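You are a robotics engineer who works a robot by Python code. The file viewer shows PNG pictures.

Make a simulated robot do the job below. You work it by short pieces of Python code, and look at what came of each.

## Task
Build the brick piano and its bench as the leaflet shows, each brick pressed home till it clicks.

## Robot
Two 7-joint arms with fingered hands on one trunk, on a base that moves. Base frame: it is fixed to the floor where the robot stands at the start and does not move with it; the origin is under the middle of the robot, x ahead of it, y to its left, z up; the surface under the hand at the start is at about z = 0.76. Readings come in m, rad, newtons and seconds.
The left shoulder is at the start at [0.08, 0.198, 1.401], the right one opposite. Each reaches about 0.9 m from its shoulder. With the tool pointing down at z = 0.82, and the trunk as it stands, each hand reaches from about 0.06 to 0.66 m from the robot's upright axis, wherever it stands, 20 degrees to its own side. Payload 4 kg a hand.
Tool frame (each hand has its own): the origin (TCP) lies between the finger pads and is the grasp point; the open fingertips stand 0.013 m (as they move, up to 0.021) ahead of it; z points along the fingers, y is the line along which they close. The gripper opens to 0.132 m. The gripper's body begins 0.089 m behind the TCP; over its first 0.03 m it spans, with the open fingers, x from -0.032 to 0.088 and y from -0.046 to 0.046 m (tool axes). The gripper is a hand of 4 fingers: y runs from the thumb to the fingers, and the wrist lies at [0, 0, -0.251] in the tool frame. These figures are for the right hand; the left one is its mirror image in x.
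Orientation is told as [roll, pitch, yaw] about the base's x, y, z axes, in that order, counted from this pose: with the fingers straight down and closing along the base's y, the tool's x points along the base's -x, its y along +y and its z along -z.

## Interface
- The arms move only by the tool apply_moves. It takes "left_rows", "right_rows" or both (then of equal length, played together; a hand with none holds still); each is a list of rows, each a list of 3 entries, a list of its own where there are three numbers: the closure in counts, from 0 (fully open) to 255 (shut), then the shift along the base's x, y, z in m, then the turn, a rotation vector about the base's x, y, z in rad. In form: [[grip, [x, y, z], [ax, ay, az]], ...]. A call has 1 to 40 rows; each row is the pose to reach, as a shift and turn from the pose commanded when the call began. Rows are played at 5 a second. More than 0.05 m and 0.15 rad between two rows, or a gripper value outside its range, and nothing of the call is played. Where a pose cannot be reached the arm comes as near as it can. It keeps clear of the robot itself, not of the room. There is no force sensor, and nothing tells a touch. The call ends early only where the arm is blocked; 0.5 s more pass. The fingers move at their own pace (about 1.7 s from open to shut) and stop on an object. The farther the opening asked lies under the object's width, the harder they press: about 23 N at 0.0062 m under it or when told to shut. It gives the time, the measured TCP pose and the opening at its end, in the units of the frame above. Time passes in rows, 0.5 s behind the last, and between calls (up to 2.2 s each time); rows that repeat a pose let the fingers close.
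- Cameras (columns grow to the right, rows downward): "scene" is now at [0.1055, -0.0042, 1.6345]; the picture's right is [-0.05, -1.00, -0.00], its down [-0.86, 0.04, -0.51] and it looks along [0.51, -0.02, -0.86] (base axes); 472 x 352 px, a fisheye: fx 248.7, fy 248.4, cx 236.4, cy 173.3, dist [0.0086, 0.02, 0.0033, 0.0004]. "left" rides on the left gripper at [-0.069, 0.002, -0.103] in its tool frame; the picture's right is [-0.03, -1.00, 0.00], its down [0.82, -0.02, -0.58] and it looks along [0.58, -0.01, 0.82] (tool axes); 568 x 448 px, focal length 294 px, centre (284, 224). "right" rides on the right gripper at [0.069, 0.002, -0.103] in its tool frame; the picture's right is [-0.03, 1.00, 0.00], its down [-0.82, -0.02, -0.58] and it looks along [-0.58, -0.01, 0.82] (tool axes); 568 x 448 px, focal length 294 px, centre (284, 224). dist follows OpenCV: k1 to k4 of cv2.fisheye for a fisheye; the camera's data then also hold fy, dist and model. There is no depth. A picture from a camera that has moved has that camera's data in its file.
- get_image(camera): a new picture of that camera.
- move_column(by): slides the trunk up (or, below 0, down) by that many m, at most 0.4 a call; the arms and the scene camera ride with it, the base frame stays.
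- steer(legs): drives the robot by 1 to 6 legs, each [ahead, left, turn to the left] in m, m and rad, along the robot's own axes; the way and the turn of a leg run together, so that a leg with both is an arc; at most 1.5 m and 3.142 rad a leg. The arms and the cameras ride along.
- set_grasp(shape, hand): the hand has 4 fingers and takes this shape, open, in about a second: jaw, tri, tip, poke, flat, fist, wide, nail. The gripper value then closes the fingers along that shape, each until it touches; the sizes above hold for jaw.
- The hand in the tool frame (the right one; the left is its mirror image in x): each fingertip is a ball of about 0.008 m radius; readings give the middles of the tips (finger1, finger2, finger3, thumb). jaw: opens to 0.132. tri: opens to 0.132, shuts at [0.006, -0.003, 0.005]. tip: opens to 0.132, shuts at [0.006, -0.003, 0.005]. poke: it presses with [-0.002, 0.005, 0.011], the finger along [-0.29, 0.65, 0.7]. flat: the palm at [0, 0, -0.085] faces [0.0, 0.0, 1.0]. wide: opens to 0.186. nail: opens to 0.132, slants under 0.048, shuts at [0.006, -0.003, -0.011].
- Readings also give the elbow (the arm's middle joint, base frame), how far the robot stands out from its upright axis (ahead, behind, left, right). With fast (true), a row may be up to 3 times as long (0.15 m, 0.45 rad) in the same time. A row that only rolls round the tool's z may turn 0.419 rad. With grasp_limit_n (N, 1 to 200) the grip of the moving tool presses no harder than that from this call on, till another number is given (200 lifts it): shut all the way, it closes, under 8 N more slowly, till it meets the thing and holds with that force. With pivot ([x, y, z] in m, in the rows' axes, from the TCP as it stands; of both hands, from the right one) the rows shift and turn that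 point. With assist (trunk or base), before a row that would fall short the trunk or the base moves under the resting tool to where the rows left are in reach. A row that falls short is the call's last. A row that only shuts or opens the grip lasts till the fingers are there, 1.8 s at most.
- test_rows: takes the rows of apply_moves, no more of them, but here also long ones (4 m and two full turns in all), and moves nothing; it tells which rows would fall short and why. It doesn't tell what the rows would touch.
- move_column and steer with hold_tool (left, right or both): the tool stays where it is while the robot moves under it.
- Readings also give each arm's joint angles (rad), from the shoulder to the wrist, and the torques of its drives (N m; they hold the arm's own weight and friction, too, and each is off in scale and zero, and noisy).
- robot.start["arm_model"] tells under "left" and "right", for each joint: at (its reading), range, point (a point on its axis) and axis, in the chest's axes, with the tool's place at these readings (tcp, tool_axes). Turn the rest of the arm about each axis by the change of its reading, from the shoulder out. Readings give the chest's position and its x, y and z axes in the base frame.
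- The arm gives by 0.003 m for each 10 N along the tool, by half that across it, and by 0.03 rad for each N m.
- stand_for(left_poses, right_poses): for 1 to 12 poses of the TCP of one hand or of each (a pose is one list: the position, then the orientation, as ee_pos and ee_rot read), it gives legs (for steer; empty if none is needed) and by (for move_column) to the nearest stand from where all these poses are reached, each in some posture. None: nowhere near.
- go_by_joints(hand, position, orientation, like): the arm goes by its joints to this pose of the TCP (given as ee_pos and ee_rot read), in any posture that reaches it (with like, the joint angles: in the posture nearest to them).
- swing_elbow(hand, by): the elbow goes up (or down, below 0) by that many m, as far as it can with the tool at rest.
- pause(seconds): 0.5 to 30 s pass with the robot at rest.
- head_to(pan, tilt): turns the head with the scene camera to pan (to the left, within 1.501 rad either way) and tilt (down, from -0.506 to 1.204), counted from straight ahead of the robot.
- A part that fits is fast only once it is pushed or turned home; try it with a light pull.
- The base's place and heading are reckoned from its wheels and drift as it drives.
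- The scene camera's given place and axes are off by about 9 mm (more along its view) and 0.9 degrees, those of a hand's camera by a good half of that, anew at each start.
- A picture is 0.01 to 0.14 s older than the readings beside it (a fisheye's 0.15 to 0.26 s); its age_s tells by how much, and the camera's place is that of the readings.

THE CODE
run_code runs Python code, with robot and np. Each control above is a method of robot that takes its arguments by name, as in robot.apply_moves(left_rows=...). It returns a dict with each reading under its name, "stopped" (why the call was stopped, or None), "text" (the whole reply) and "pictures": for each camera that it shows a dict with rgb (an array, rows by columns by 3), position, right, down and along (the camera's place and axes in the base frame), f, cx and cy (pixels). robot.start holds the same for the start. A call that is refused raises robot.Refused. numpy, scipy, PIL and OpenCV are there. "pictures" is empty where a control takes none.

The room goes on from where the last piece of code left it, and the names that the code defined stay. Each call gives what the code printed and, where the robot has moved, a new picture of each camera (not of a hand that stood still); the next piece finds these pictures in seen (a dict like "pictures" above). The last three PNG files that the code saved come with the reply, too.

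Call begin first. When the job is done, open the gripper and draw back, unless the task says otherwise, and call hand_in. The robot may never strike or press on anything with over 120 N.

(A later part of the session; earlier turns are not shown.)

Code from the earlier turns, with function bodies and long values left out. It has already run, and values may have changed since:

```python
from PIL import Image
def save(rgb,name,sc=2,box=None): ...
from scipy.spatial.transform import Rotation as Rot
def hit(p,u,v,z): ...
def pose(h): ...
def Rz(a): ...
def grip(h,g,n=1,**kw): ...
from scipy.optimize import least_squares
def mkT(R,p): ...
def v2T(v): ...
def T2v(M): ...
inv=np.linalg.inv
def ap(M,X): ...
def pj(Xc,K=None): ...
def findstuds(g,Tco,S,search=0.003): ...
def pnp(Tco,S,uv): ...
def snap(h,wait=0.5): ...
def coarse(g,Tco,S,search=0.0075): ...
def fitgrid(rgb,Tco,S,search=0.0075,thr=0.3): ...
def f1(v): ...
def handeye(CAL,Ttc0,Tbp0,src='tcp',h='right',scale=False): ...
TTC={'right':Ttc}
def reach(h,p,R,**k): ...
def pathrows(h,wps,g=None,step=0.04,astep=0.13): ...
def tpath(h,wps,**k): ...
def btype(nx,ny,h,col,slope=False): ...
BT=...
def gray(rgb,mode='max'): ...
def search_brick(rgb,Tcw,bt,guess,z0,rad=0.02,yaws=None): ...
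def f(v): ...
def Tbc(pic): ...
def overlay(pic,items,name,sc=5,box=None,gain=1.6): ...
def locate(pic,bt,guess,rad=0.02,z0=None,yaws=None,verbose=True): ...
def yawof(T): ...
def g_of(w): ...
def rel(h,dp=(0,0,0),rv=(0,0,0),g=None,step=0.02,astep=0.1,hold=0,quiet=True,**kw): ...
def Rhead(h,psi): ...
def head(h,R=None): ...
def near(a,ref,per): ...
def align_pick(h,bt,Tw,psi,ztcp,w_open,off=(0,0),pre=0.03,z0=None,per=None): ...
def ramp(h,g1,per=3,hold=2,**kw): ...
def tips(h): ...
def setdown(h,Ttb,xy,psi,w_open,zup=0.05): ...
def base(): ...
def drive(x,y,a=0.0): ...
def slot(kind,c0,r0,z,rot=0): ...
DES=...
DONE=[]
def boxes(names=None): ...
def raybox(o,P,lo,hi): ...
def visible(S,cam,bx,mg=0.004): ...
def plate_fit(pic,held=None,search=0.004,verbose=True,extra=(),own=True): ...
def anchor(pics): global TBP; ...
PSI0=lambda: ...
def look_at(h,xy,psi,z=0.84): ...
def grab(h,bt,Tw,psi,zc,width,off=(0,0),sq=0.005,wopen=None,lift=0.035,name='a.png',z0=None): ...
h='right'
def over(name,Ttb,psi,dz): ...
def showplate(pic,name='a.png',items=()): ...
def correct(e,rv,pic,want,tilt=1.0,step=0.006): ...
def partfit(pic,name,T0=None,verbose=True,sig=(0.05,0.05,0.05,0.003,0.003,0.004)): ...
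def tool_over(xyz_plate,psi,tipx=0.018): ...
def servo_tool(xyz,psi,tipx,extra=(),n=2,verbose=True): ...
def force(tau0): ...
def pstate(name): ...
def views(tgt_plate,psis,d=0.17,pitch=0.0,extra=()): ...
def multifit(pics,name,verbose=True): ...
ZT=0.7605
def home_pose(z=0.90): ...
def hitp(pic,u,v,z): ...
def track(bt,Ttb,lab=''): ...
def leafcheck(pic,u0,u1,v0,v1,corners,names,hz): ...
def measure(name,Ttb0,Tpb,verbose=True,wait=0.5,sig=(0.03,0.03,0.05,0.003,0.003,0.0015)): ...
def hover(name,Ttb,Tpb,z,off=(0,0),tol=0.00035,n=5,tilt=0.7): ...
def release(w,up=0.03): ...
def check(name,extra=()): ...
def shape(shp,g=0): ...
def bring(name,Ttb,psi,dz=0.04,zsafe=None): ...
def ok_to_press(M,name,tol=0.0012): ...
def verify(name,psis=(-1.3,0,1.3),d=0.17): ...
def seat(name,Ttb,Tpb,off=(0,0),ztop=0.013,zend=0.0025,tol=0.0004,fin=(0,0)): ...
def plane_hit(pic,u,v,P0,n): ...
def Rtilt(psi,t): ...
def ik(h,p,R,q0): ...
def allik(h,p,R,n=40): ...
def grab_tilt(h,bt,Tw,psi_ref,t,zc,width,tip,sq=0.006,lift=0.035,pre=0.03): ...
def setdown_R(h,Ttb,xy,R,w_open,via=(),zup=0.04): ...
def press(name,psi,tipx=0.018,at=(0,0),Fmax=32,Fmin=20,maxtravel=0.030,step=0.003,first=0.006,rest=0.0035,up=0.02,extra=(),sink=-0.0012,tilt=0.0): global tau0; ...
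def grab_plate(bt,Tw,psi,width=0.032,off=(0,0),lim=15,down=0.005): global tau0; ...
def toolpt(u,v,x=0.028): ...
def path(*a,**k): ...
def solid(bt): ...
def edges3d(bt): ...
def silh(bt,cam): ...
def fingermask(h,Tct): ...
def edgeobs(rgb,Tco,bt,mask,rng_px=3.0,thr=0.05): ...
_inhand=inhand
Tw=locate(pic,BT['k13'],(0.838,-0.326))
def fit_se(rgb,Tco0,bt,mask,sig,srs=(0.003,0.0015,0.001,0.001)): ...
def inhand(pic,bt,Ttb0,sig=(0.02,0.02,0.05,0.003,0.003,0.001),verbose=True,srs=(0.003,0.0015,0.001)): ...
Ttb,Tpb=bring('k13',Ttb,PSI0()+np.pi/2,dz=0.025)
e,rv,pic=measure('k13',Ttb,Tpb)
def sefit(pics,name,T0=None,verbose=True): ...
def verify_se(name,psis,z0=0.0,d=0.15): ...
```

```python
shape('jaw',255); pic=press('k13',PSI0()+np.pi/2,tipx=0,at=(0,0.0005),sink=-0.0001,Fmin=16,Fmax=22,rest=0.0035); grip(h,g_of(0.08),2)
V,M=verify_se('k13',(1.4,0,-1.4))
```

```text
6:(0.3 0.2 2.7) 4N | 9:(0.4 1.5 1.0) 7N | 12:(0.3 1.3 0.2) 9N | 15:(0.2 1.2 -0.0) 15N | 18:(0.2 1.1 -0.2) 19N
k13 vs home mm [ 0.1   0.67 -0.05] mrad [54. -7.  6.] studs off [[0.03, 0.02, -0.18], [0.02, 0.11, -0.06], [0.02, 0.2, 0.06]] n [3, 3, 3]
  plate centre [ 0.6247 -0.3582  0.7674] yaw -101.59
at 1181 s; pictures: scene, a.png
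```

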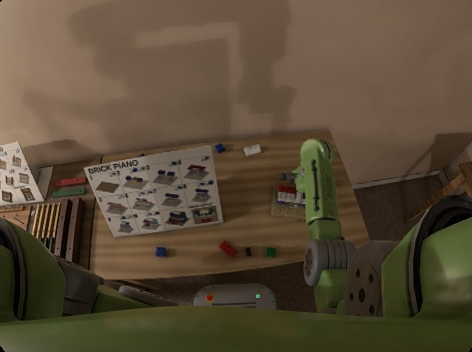

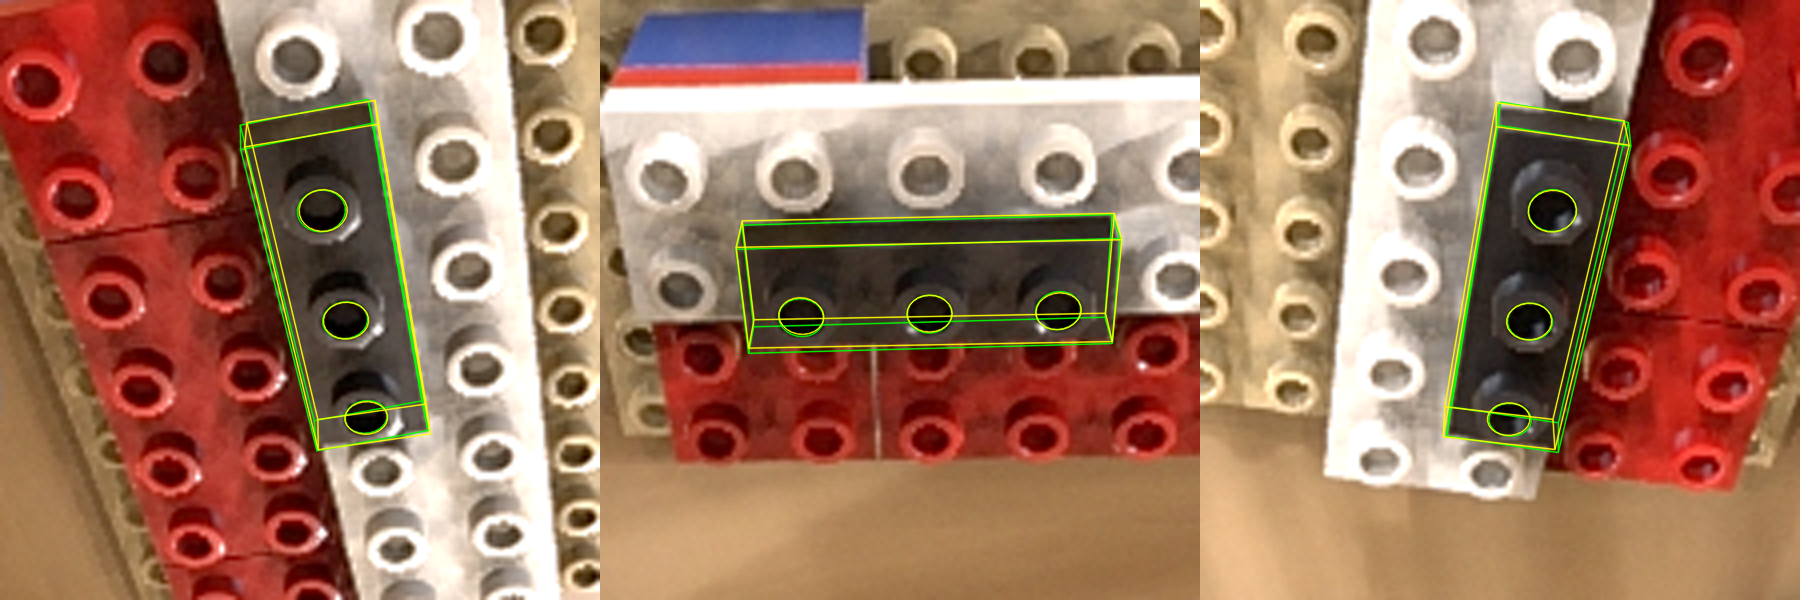

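```python
DONE.append('k13')
home_pose()
r=drive(0.0,-0.05)
shape('nail',g_of(0.028))
pic=look_at(h,(0.447,-0.172),0.0,z=0.85)
Tk=locate(pic,BT['k12'],(0.447,-0.172)); 
p2=look_at(h,(0.447,-0.172),0.0,z=0.92); Tr=locate(p2,BT['red'],(0.451,-0.10)); Tg=locate(p2,BT['green'],(0.439,-0.243))
for nm,T_,bt in (('red',Tr,BT['red']),('green',Tg,BT['green'])):
    print(nm,(ap(inv(Tk)@T_,solid(bt)[0][[0,1,4,5]])[:,:2]*1000).round(0).tolist())
overlay(p2,[(inv(Tbc(p2))@Tk,BT['k12']),(inv(Tbc(p2))@Tr,BT['red']),(inv(Tbc(p2))@Tg,BT['green'])],'a.png',5);
```

```text
base [-0.0014, -0.0449, -0.001] None
  found [ 0.4417 -0.1733] yaw 6.3 score 0.51 studs 2 / 2 res 0.01
  found [ 0.4541 -0.1056] yaw 45.6 score 0.38 studs 5 / 8 res 0.1
  found [ 0.4332 -0.2499] yaw 169.9 score 0.54 studs 4 / 4 res 0.07
red [[5.0, 34.0], [-15.0, 58.0], [54.0, 74.0], [34.0, 98.0]]
green [[3.0, -64.0], [-6.0, -95.0], [-27.0, -56.0], [-36.0, -86.0]]
at 1194 s; pictures: scene, right, left, a.png
```

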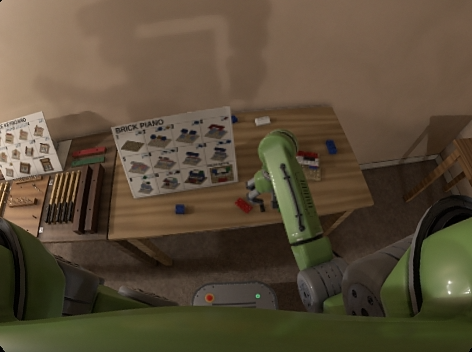

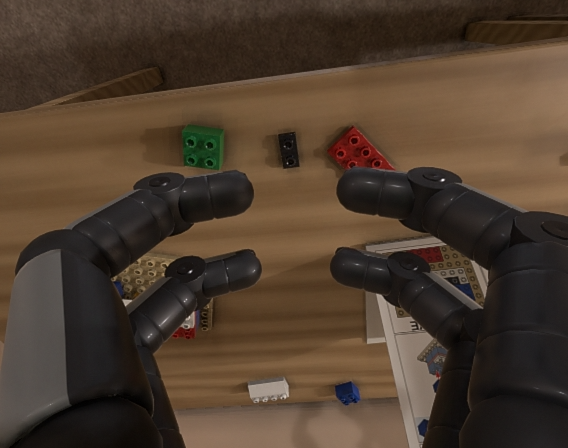

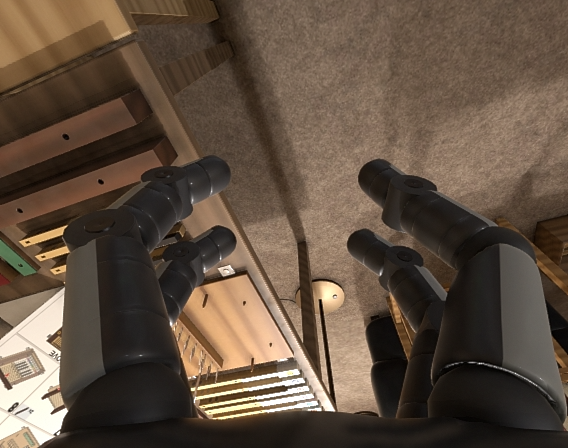

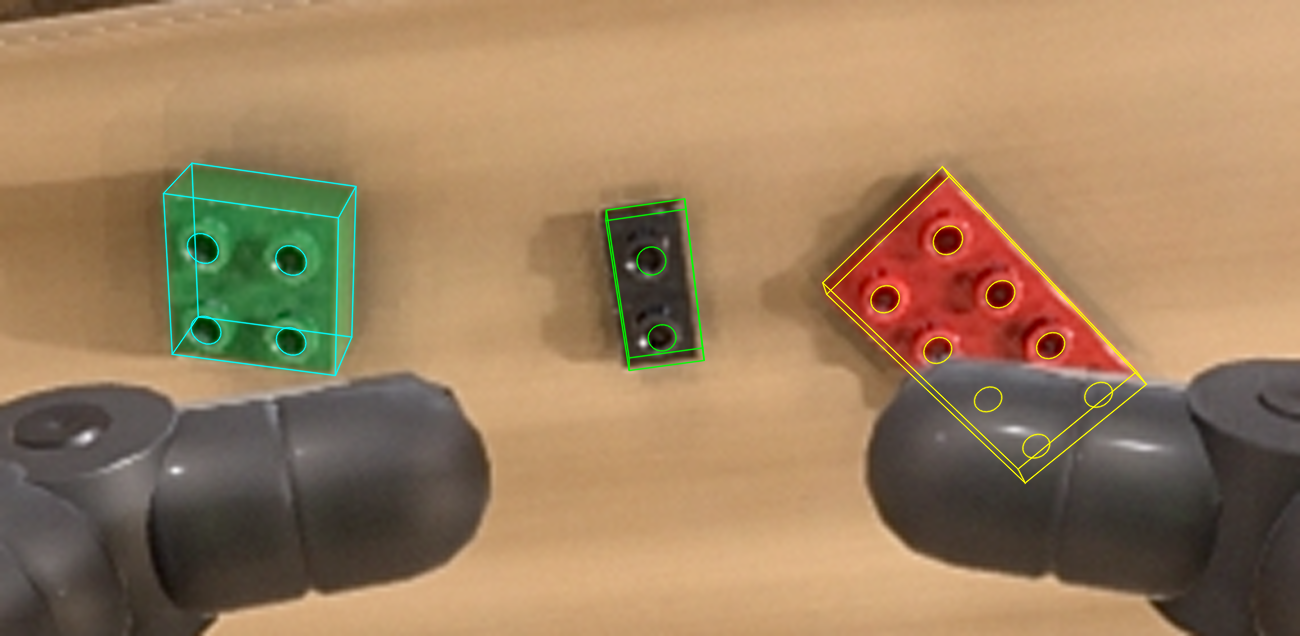

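```python
shape('jaw',g_of(0.026))
Tw,pic=align_pick(h,BT['k12'],Tk,0.1,ZT+0.0137,0.026,off=(0.018,0),pre=0.025)
ramp(h,g_of(0.012),per=3)
rel(h,[0.03,0.0,0],step=0.005); rel(h,[0.032,-0.012,0],step=0.005)
ramp(h,g_of(0.026),per=4); rel(h,[0,0,0.04],step=0.01)
pic=snap(h); Tw=locate(pic,BT['k12'],Tw[:2,3]+[0.062,-0.012])
overlay(pic,[(inv(Tbc(pic))@Tw,BT['k12'])],'a.png',6,gain=2);
```

```text
found [ 0.4423 -0.1732] yaw 6.2 score 0.57 studs 2 / 2 res 0.18
  corr mm [  0.1  -2.8 -26.1] mrad [-2. -3. -2.]
  found [ 0.4418 -0.1732] yaw 4.7 score 0.49 studs 1 / 2 res None
  corr mm [-1.9 -0.1 -0.7] mrad [ -2.   6. -28.]
  found [ 0.5032 -0.1896] yaw 5.3 score 0.64 studs 2 / 2 res 0.05
at 1212 s; pictures: scene, right, a.png
```

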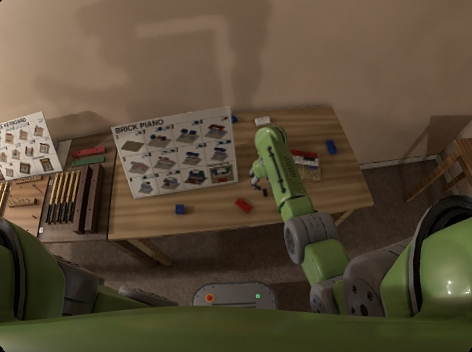

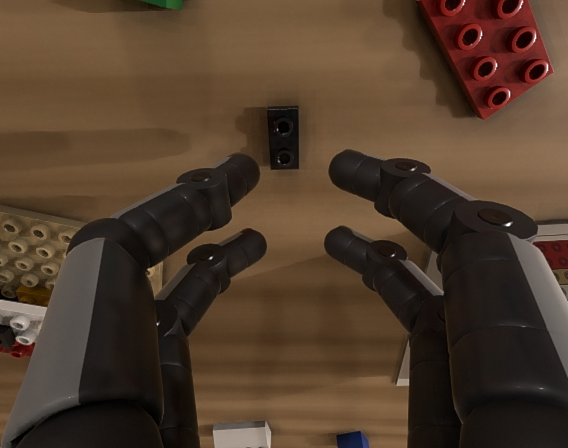

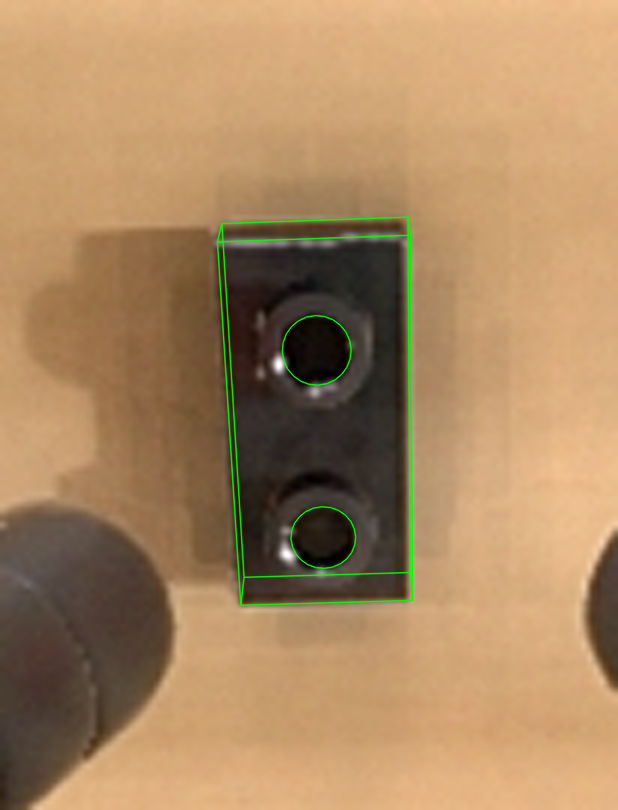

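```python
shape('nail',g_of(0.028))
Ttb=grab_plate(BT['k12'],Tw,0.1,width=0.016,off=(0.0172,0))
overlay(snap(h),[(inv(TTC[h])@Ttb,BT['k12'])],'a.png',8,gain=2.2);
```

```text
found [ 0.5044 -0.1919] yaw 5.3 score 0.48 studs 2 / 2 res 0.2
  corr mm [ -0.4   0.4 -19.7] mrad [-7.  0.  1.]
  found [ 0.5053 -0.1907] yaw 5.6 score 0.49 studs 2 / 2 res 0.2
  corr mm [ 0.9 -1.  -0.1] mrad [2. 1. 6.]
down in hand [17.5  0.4 -2.5] tilt [-10.  11.] over table -1.0 F 4.3 tips y [ 22.1  22.4 -22.3 -21.7] z [-10.6 -11.3 -10.5 -10.7]
shut in hand [17.9 -0.4 -3.3] tilt [-7.  7.] over table -1.1 F 4.1 tips y [ 12.6   6.2  -5.3 -13.4] z [-11.8 -11.6 -11.9 -11.9]
lift in hand [17.9 -0.3 -2.9] tilt [-9. -7.] over table -0.7 F 2.8 tips y [ 12.2   6.2  -5.3 -13.4] z [-11.1 -11.6 -11.9 -11.9]
lift in hand [17.8 -0.3 -2. ] tilt [-17. -19.] over table -0.0 F -0.2 tips y [ 12.2   6.2  -5.3 -13.1] z [-11.1 -11.6 -11.9 -11.4]
lift in hand [17.8 -0.4 -2. ] tilt [-18. -12.] over table 1.8 F -0.0 tips y [ 12.2   6.2  -5.3 -13.1] z [-11.1 -11.6 -11.9 -11.4]
lift in hand [17.8 -0.3 -2. ] tilt [-21. -20.] over table 4.7 F -0.0 tips y [ 12.2   6.2  -5.3 -13.1] z [-11.1 -11.6 -11.9 -11.4]
hold in hand [17.9 -0.4 -2.1] tilt [-16. -15.] over table 5.0 F -0.3 tips y [ 12.2   6.2  -5.3 -13.1] z [-11.1 -11.6 -11.9 -11.4]
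hold in hand [17.9 -0.4 -2.1] tilt [-16. -14.] over table 4.4 F 0.5 tips y [ 12.2   6.2  -5.3 -13.1] z [-11.1 -11.6 -11.9 -11.4]
hold in hand [17.9 -0.4 -2.1] tilt [-16. -14.] over table 5.6 F -0.6 tips y [ 12.2   6.2  -5.3 -13.1] z [-11.1 -11.6 -11.9 -11.4]
at 1236 s; pictures: scene, right, a.png
```

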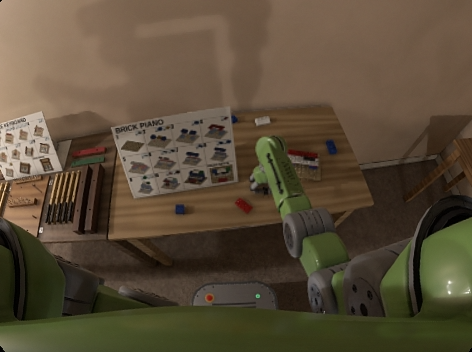

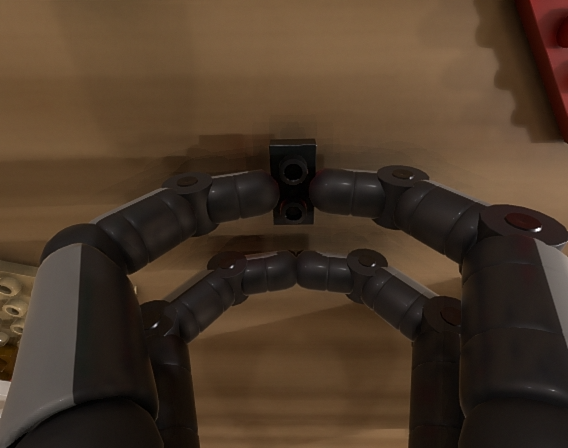

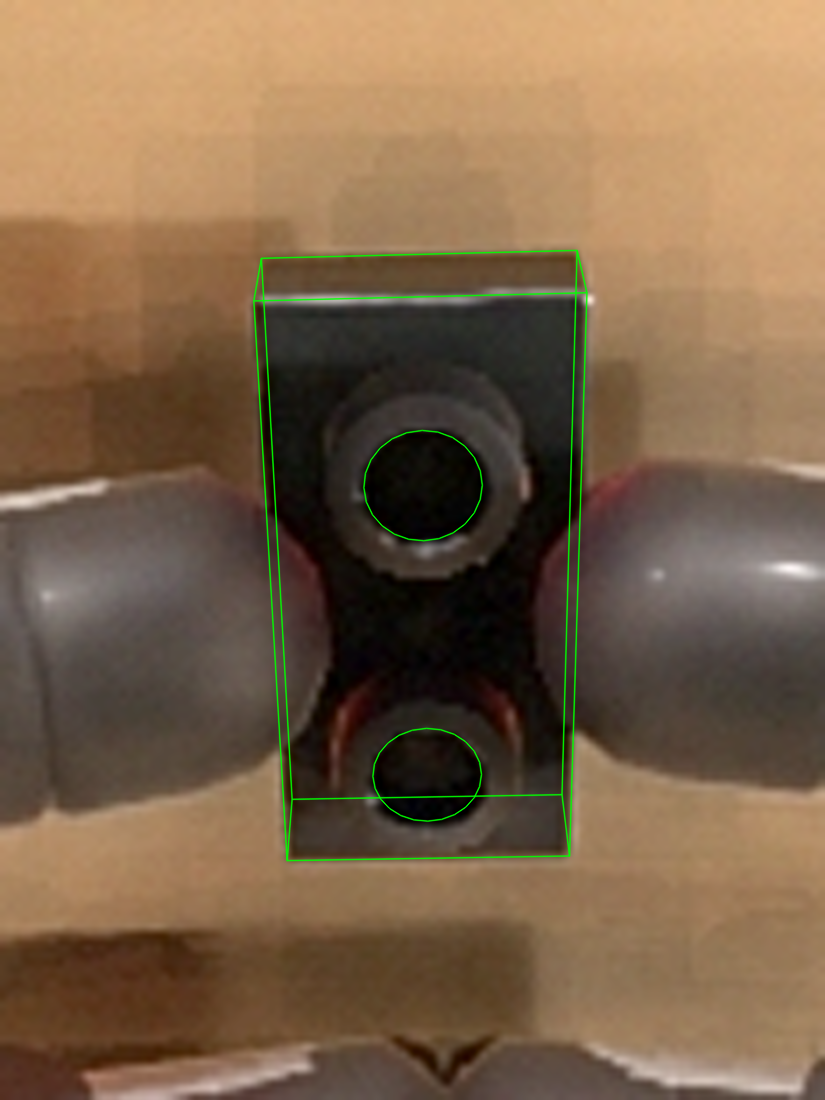

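```python
rel(h,[0,0,0.03],step=0.006); rel(h,[0,-0.05,0.04],step=0.012)
r=drive(0.15,-0.10)
Ttb,Tpb=bring('k12',Ttb,PSI0()+np.pi/2,dz=0.025)
e,rv,pic=hover('k12',Ttb,Tpb,0.013,tol=0.0008,n=2,tilt=0.3)
e,rv,pic=hover('k12',Ttb,Tpb,0.0056,tol=0.0004,n=5,tilt=0.3)
overlay(pic,[(inv(TTC['right'])@pic['Ttb'],BT['k12']),(pic['Tcp']@Tpb@mkT(np.eye(3),[0,0,e[2]]),BT['k12'])],'a.png',8,gain=2);
```

```text
base [0.1534, -0.1009, -0.007] None
  too few studs [0.   0.05]
  plate: studs 20 / 43 res 0.06 off mm [ 0.  -0.7  0. ] mrad [-1. -2. -1.]
  plate centre [ 0.6241 -0.3581  0.7675] yaw -101.63
  too few studs [0.   0.05]
  part-home mm [ 1.73  0.59 40.53] mrad [-10.  23.  -3.] | in hand [17.9 -0.4 -2.1] | n 20
  too few studs [0.13 0.  ]
  part-home mm [ 0.32  0.84 13.67] mrad [-11.  12.   5.] | in hand [17.9 -0.4 -2.1] | n 18
  too few studs [0.16 0.09]
  part-home mm [-0.18 -0.53 12.22] mrad [-12.  11.  -3.] | in hand [17.9 -0.4 -2.1] | n 18
  too few studs [0.15 0.1 ]
  part-home mm [-0.18 -0.57 12.2 ] mrad [-12.  11.  -3.] | in hand [17.9 -0.4 -2.1] | n 18
  too few studs [0.   0.11]
  part-home mm [-0.53  0.09  6.01] mrad [-4.  8. -4.] | in hand [17.9 -0.4 -2.1] | n 16
  too few studs [0.  0.1]
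  part-home mm [0.15 0.05 5.35] mrad [-3. -2.  4.] | in hand [17.9 -0.4 -2.1] | n 17
at 1251 s; pictures: scene, right, left, b.png, a.png
```

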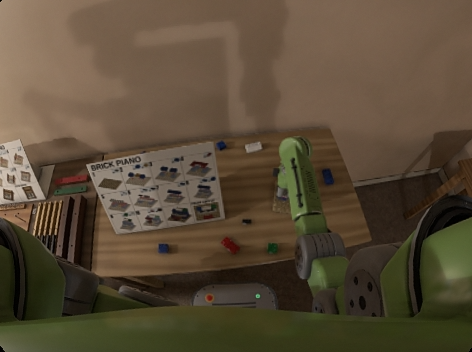

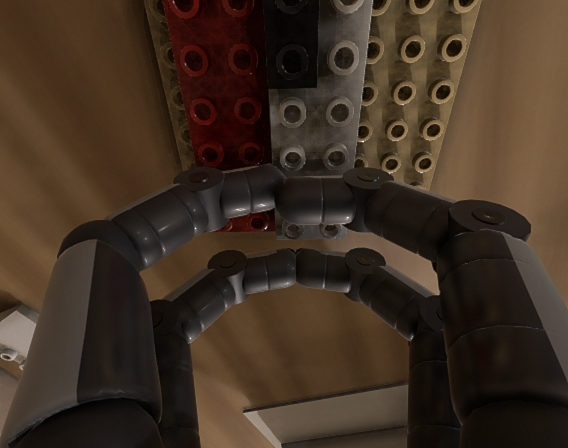

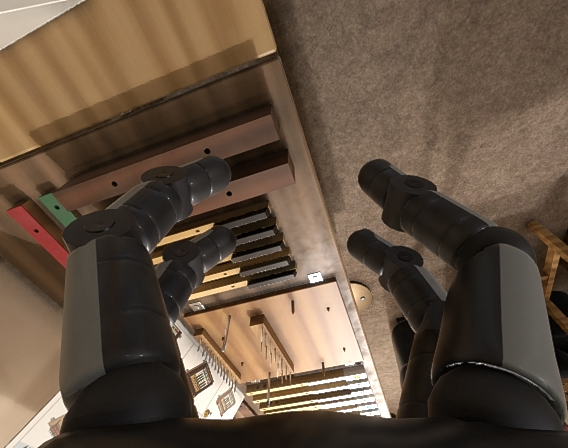

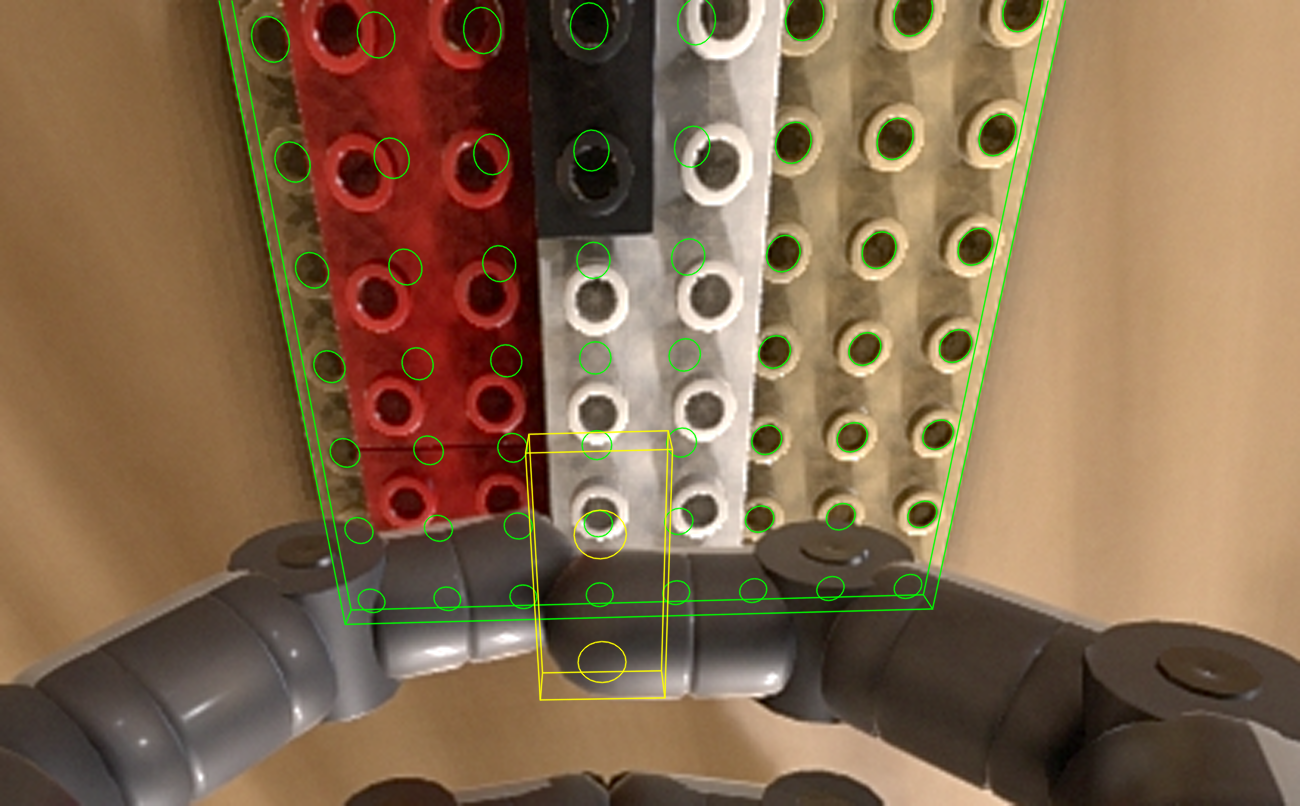

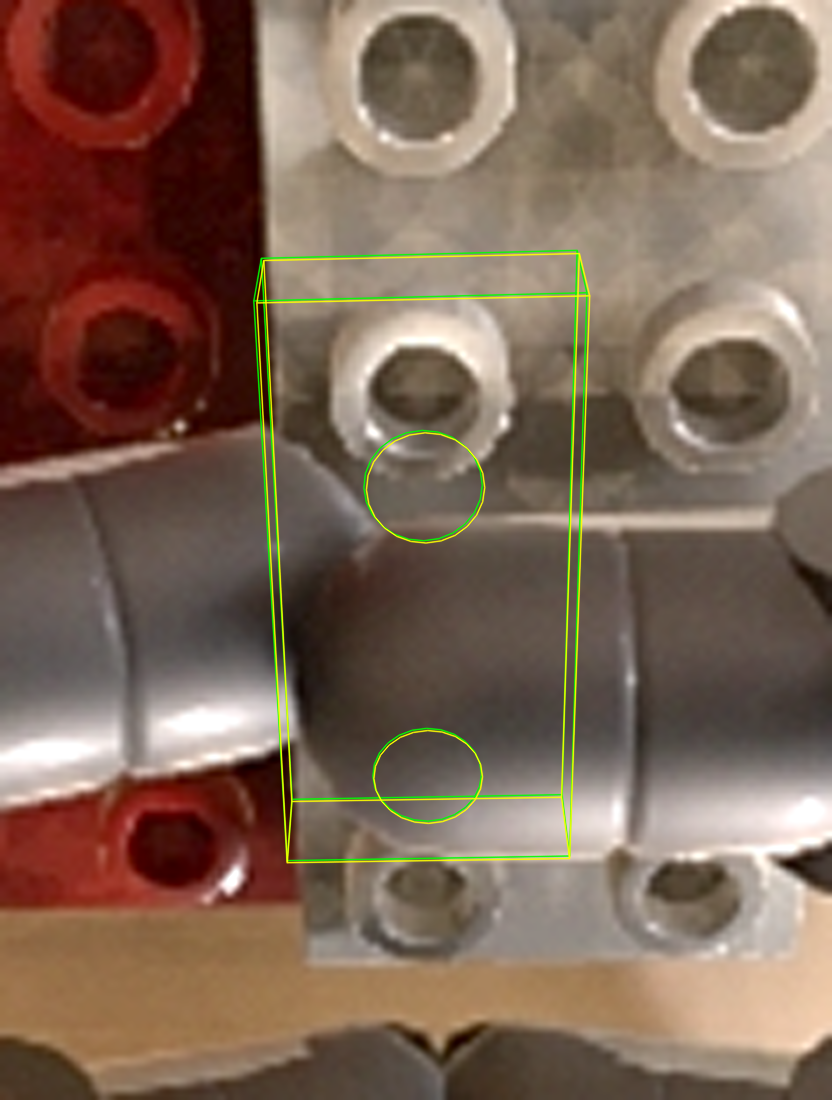

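```python
rel(h,[0,0,0.05],step=0.012); grip(h,g_of(0.044),3,grasp_limit_n=200)
sc=robot.get_image(camera='scene')['pictures']['scene']; g0=hit(sc,246.5,221,0.765); print(g0)
p,R=pose(h); path(h,[([0.60,-0.26,0.87],Rhead(h,0.6))],quiet=True)
r=drive(0.05,-0.06)
pic=look_at(h,g0[:2],0.0,z=0.84)
save(np.clip(pic['rgb']*1.6,0,255).astype(np.uint8),'a.png',6,(200,100,400,280))
```

```text
[ 0.54991006 -0.15603239  0.765     ]
base [0.0472, -0.0579, 0.002] None
at 1260 s; pictures: scene, right, left, a.png
```

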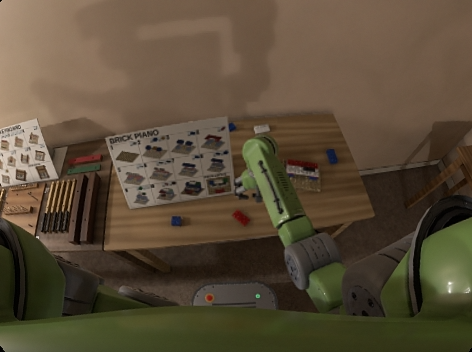

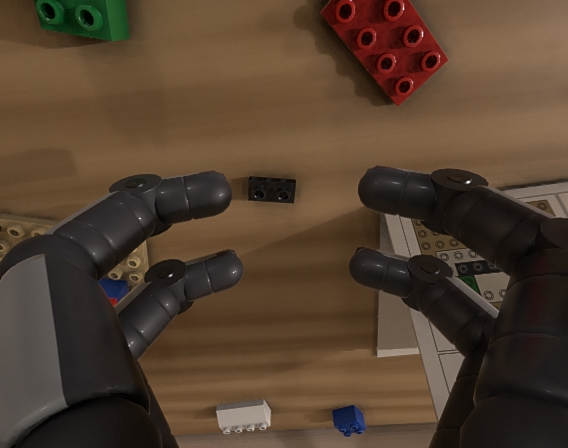

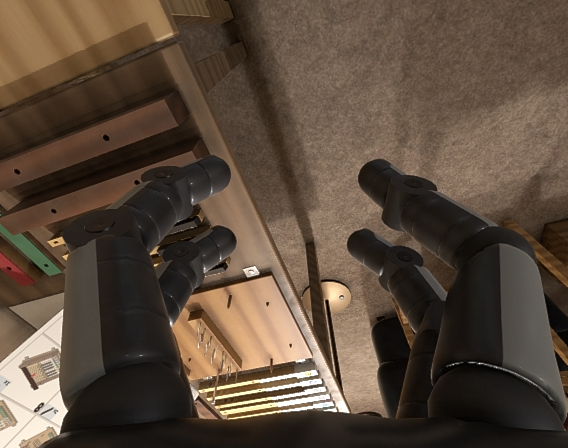

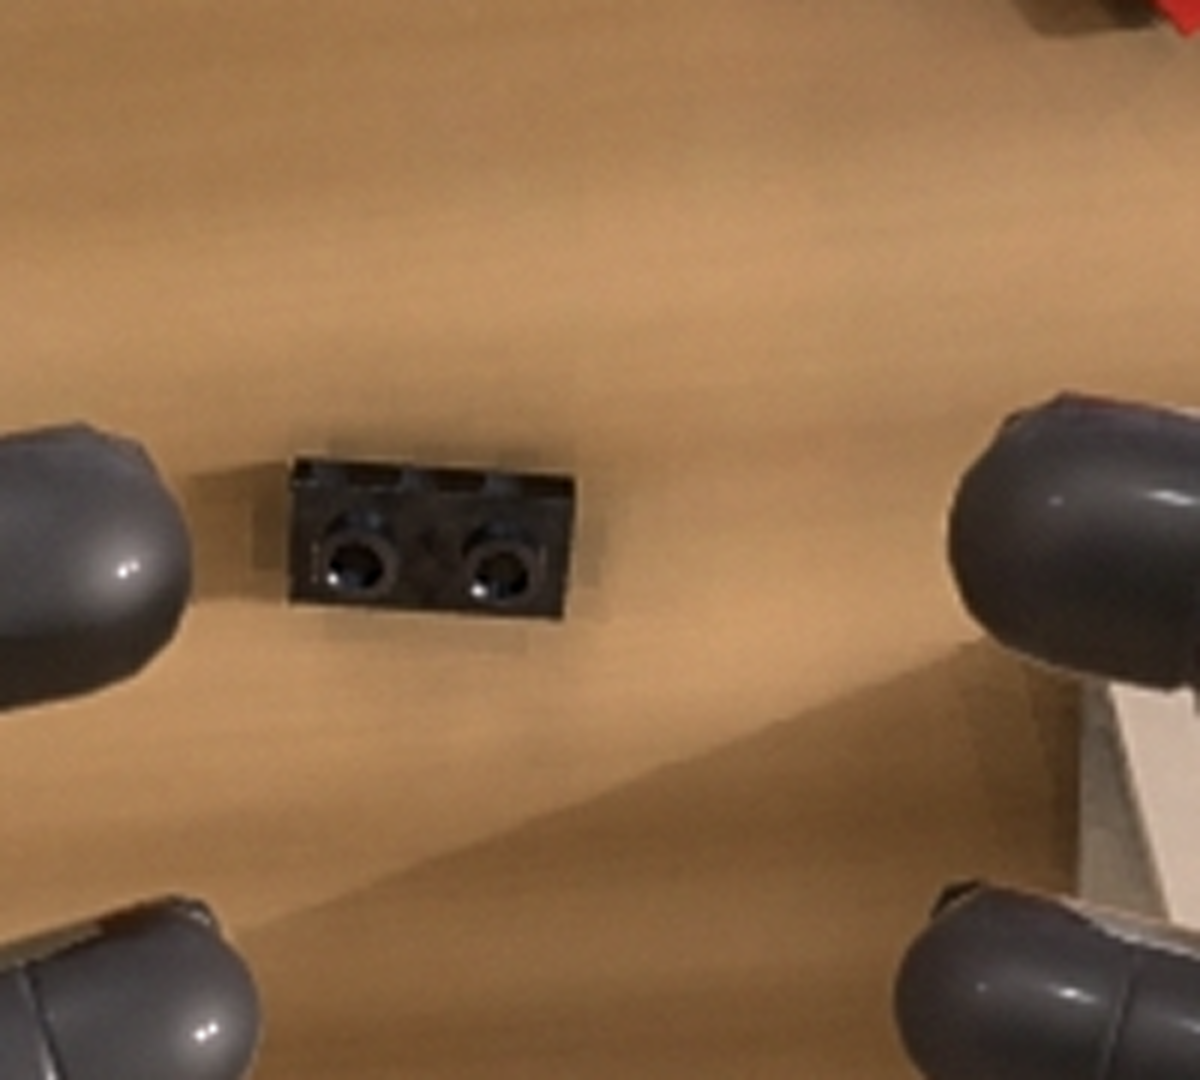

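```python
g0=hitp(pic,272,191,ZT+0.008); Tw=locate(pic,BT['k12'],g0); print(g0)
_inh2=inhand
def inhand(pic,bt,Ttb0,*a,**k):
    T=_inh2(pic,bt,Ttb0,*a,**k)
    if T is Ttb0 or np.array_equal(T,Ttb0): raise RuntimeError('part not seen in the hand')
    return T
Ttb=grab_plate(BT['k12'],Tw,near(yawof(Tw)+np.pi/2,0,np.pi),width=0.032,off=(0.0175,0))
for k in range(6):
    rel(h,[0,0.012*(-1)**k,0.003*(-1)**k],step=0.006,hold=3); Ttb,pic=track(BT['k12'],Ttb,'test')
overlay(snap(h),[(inv(TTC[h])@Ttb,BT['k12'])],'a.png',8,gain=2.2);
```

```text
found [ 0.5412 -0.1663] yaw 84.3 score 0.41 studs 2 / 2 res 0.1
[ 0.53987685 -0.16585636  0.7685    ]
  found [ 0.5418 -0.1679] yaw 84.0 score 0.58 studs 2 / 2 res 0.02
  corr mm [ -1.2  -0.6 -19.8] mrad [-1.  1. -5.]
  found [ 0.5415 -0.1672] yaw 84.0 score 0.57 studs 2 / 2 res 0.04
  corr mm [0.3 1.2 0.1] mrad [-0. -1.  2.]
down in hand [16.3 -0.7 -2.4] tilt [ 8. 11.] over table -0.8 F 5.6 tips y [ 30.2  30.3 -30.  -29.4] z [-10.8 -11.1 -11.5 -10.8]
shut in hand [16.9  0.9 -2.8] tilt [ 6. 14.] over table -0.9 F 5.8 tips y [ 21.2   5.4  -6.  -19.9] z [-11.9 -12.3 -12.7 -12.4]
lift in hand [16.9  1.1 -2.3] tilt [13.  6.] over table -2.4 F 3.6 tips y [ 21.5   5.4  -6.  -20.3] z [-11.1 -12.3 -12.7 -11.1]
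lift in hand [17.   1.1 -1.3] tilt [11. 11.] over table -1.7 F 2.9 tips y [ 21.5   5.4  -6.  -20.3] z [-11.1 -12.3 -12.7 -11.1]
lift in hand [16.9  0.9  0.2] tilt [ 14. -16.] over table -0.5 F 0.4 tips y [ 20.9   5.4  -6.  -20.3] z [-11.1 -12.3 -12.7 -11.1]
lift in hand [17.1  0.4  0.5] tilt [  3. -44.] over table 0.7 F -0.1 tips y [ 20.9   5.4  -6.  -19.9] z [-11.1 -12.3 -12.7 -10.3]
hold in hand [17.   0.4  0.5] tilt [  4. -44.] over table 0.1 F -0.4 tips y [ 20.9   5.4  -6.  -19.9] z [-11.1 -12.3 -12.7 -10.3]
hold in hand [17.2  0.9  0.5] tilt [  4. -37.] over table 1.4 F 0.0 tips y [ 21.4   5.4  -6.  -19.9] z [-11.1 -12.3 -12.7 -10.3]
hold in hand [17.2  0.8  0.5] tilt [  3. -36.] over table 0.9 F 0.1 tips y [ 21.4   5.4  -6.  -19.9] z [-11.1 -12.3 -12.7 -10.3]
test in hand [17.2  0.8  0.5] tilt [  4. -34.] over table 5.8 F -0.2 tips y [ 21.4   5.4  -6.  -19.9] z [-11.1 -12.3 -12.7 -10.3]
test in hand [17.2  0.8  0.6] tilt [  5. -32.] over table 2.0 F -0.3 tips y [ 21.4   5.4  -6.  -19.9] z [-11.1 -12.3 -12.7 -10.3]
test in hand [17.2  0.9  0.5] tilt [  1. -30.] over table 5.3 F -0.5 tips y [ 21.4   5.4  -6.  -19.9] z [-11.1 -12.3 -12.7 -10.3]
test in hand [17.6  1.7  1.3] tilt [68. 35.] over table 0.9 F -0.5 tips y [ 22.5   5.4  -6.  -19.1] z [ -9.8 -12.3 -12.7 -11. ]
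test in hand [16.4  1.4  1.3] tilt [-43.  73.] over table 3.1 F -0.5 tips y [ 22.5   5.4  -6.  -18.8] z [ -9.8 -12.3 -12.7 -11.7]
test in hand [17.4  1.1  1.7] tilt [39. 37.] over table 0.5 F -0.2 tips y [ 21.    5.4  -6.  -19.3] z [-10.4 -12.3 -12.7 -11. ]
at 1292 s; pictures: scene, right, a.png
```

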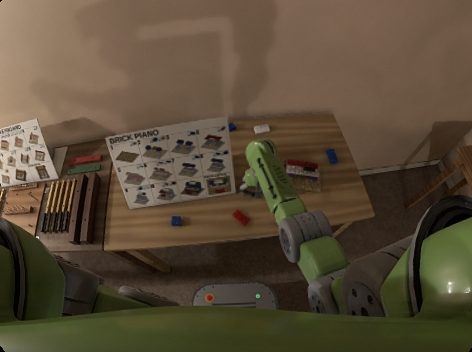

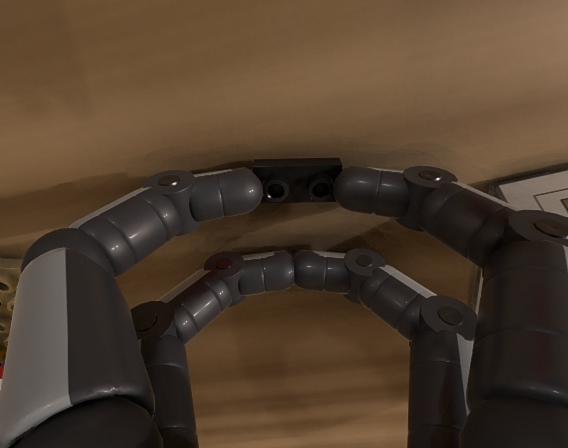

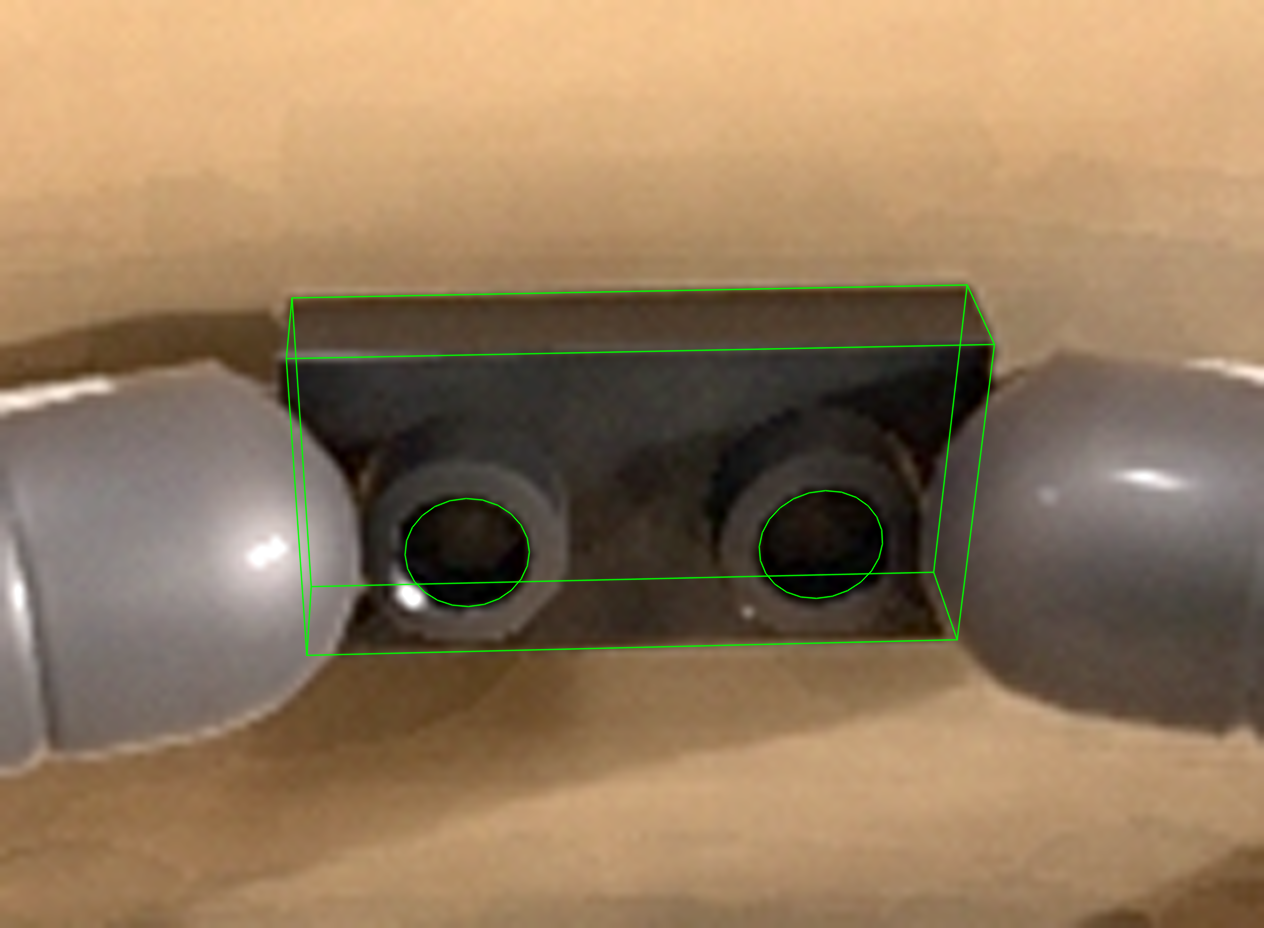

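```python
import inspect
print(DES['k12'], DES['k13'])
Ttb,pic=track(BT['k12'],Ttb,'now')
overlay(pic,[(inv(TTC[h])@Ttb,BT['k12'])],'a.png',6)
from PIL import Image
Image.fromarray(pic['rgb']).save('b.png')
```

```text
{'kind': 'k12', 'bt': {'nx': 2, 'ny': 1, 'h': 0.0064, 'col': 'black', 'S': array([[-0.008 ,  0.    ,  0.0104],
       [ 0.008 ,  0.    ,  0.0104]]), 'slope': False}, 'c0': 2, 'r0': 4, 'w': 2, 'd': 1, 'z': 0.032, 'T': array([[1.   , 0.   , 0.   , 0.048],
       [0.   , 1.   , 0.   , 0.072],
       [0.   , 0.   , 1.   , 0.032],
       [0.   , 0.   , 0.   , 1.   ]])} {'kind': 'k13', 'bt': {'nx': 3, 'ny': 1, 'h': 0.0064, 'col': 'black', 'S': array([[-0.016 ,  0.    ,  0.0104],
       [ 0.    ,  0.    ,  0.0104],
       [ 0.016 ,  0.    ,  0.0104]]), 'slope': False}, 'c0': 5, 'r0': 4, 'w': 3, 'd': 1, 'z': 0.032, 'T': array([[1.   , 0.   , 0.   , 0.104],
       [0.   , 1.   , 0.   , 0.072],
       [0.   , 0.   , 1.   , 0.032],
       [0.   , 0.   , 0.   , 1.   ]])}
now in hand [17.6  0.5  1.4] tilt [ 44. -10.] over table 0.7 F -0.4 tips y [ 20.7   5.4  -6.  -20.6] z [-11.3 -12.3 -12.7  -9.9]
at 1292 s; pictures: scene, a.png, b.png
```

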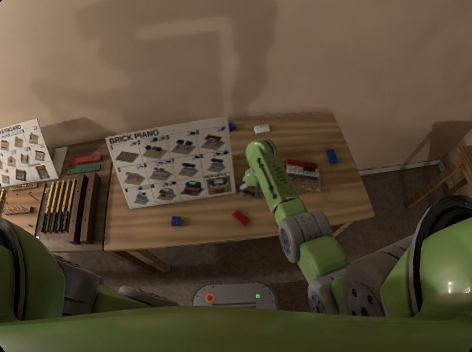

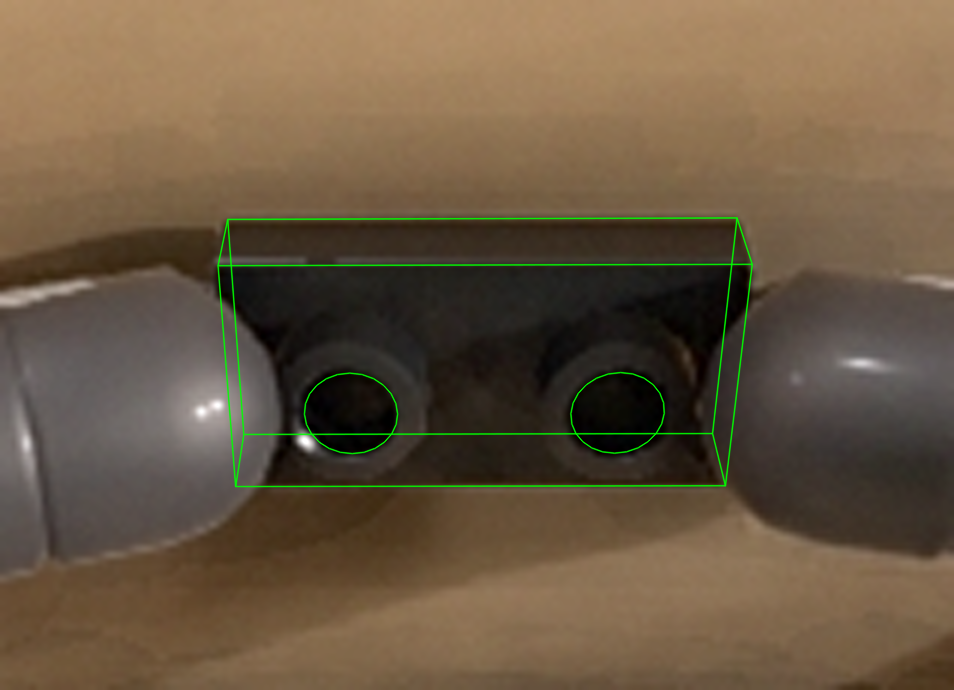

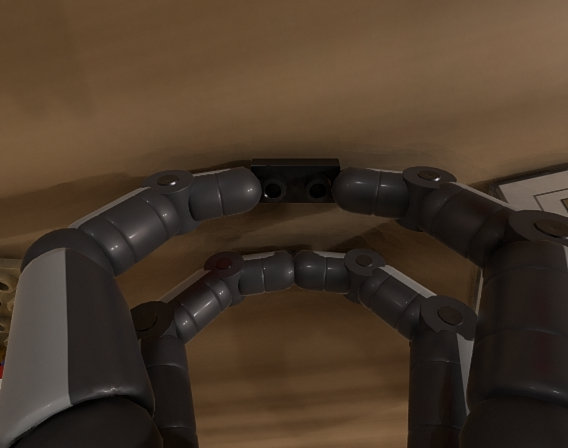

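```python
bt=BT['k12']
rel(h,[0,0,-0.001]); 
W=pic['Tbt']@Ttb
grip(h,g_of(0.044),4,grasp_limit_n=200)
rel(h,[0,0,0.02],step=0.008)
Tw=mkT(Rz(yawof(W)),[W[0,3],W[1,3],ZT])
pic=snap(h); Tw=locate(pic,bt,Tw[:2,3],rad=0.005,yaws=yawof(Tw)+np.radians(np.arange(-9,9.1,1.5)))
print(np.degrees(head(h,pose(h)[1])), np.degrees(PSI0()))
psi=head(h,pose(h)[1])+np.pi/2
p,R=pose(h)
c=Tw[:3,3]+Rz(psi)@np.array([0.018,0,0])
path(h,[([c[0],c[1],ZT+0.035],Rhead(h,psi))],quiet=True)
Ttb=grab_plate(bt,Tw,psi,width=0.016,off=(0.018,0),lim=5)
```

```text
found [ 0.5425 -0.1667] yaw 83.0 score 0.58 studs 2 / 2 res 0.11
-6.073352628386726 -11.626711502358217
  found [ 0.542  -0.1664] yaw 82.8 score 0.54 studs 2 / 2 res 0.13
  corr mm [ -1.    0.9 -20.2] mrad [3. 2. 0.]
  found [ 0.5415 -0.1648] yaw 82.5 score 0.51 studs 2 / 2 res 0.22
  corr mm [ 0.2  0.5 -1.3] mrad [ 3.  2. -5.]
down in hand [18.5 -0.6 -3. ] tilt [-16.   7.] over table -1.3 F 4.6 tips y [ 22.   22.4 -22.2 -22.4] z [-10.8 -10.6 -10.1 -11.6]
shut in hand [18.  -1.3 -4.2] tilt [-25.   3.] over table -0.2 F 4.9 tips y [ 12.4   6.1  -6.3 -15.2] z [-12.  -11.9 -12.3 -12.1]
lift in hand [17.9 -1.3 -4.1] tilt [-28.  -5.] over table -0.1 F 3.7 tips y [ 12.4   6.1  -6.3 -15.2] z [-11.4 -11.9 -12.3 -12.1]
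lift in hand [18.1 -1.2 -0.6] tilt [-37.  11.] over table -1.4 F 2.4 tips y [ 12.4   6.1  -6.3 -14. ] z [-11.4 -11.9 -12.3 -10.6]
lift in hand [18.1 -1.   0.2] tilt [-23.  26.] over table -1.7 F 1.1 tips y [ 12.4   6.1  -6.3 -14. ] z [-11.4 -11.9 -12.3 -10.6]
lift in hand [18.  -1.   0.5] tilt [-22.  17.] over table 0.5 F 0.2 tips y [ 12.4   6.1  -6.3 -14. ] z [-11.4 -11.9 -12.3 -10.6]
hold in hand [18.1 -1.   0.2] tilt [-16.  21.] over table 1.8 F 0.1 tips y [ 12.4   6.1  -6.3 -14. ] z [-11.4 -11.9 -12.3 -10.6]
hold in hand [18.1 -0.9  0.3] tilt [-15.  18.] over table 2.4 F 1.0 tips y [ 12.4   6.1  -6.3 -14. ] z [-11.4 -11.9 -12.3 -10.6]
hold in hand [18.1 -0.9  0.2] tilt [-10.  17.] over table 4.2 F 0.5 tips y [ 12.4   6.1  -6.3 -14. ] z [-11.4 -11.9 -12.3 -10.6]
at 1317 s; pictures: scene, right, a.png
```

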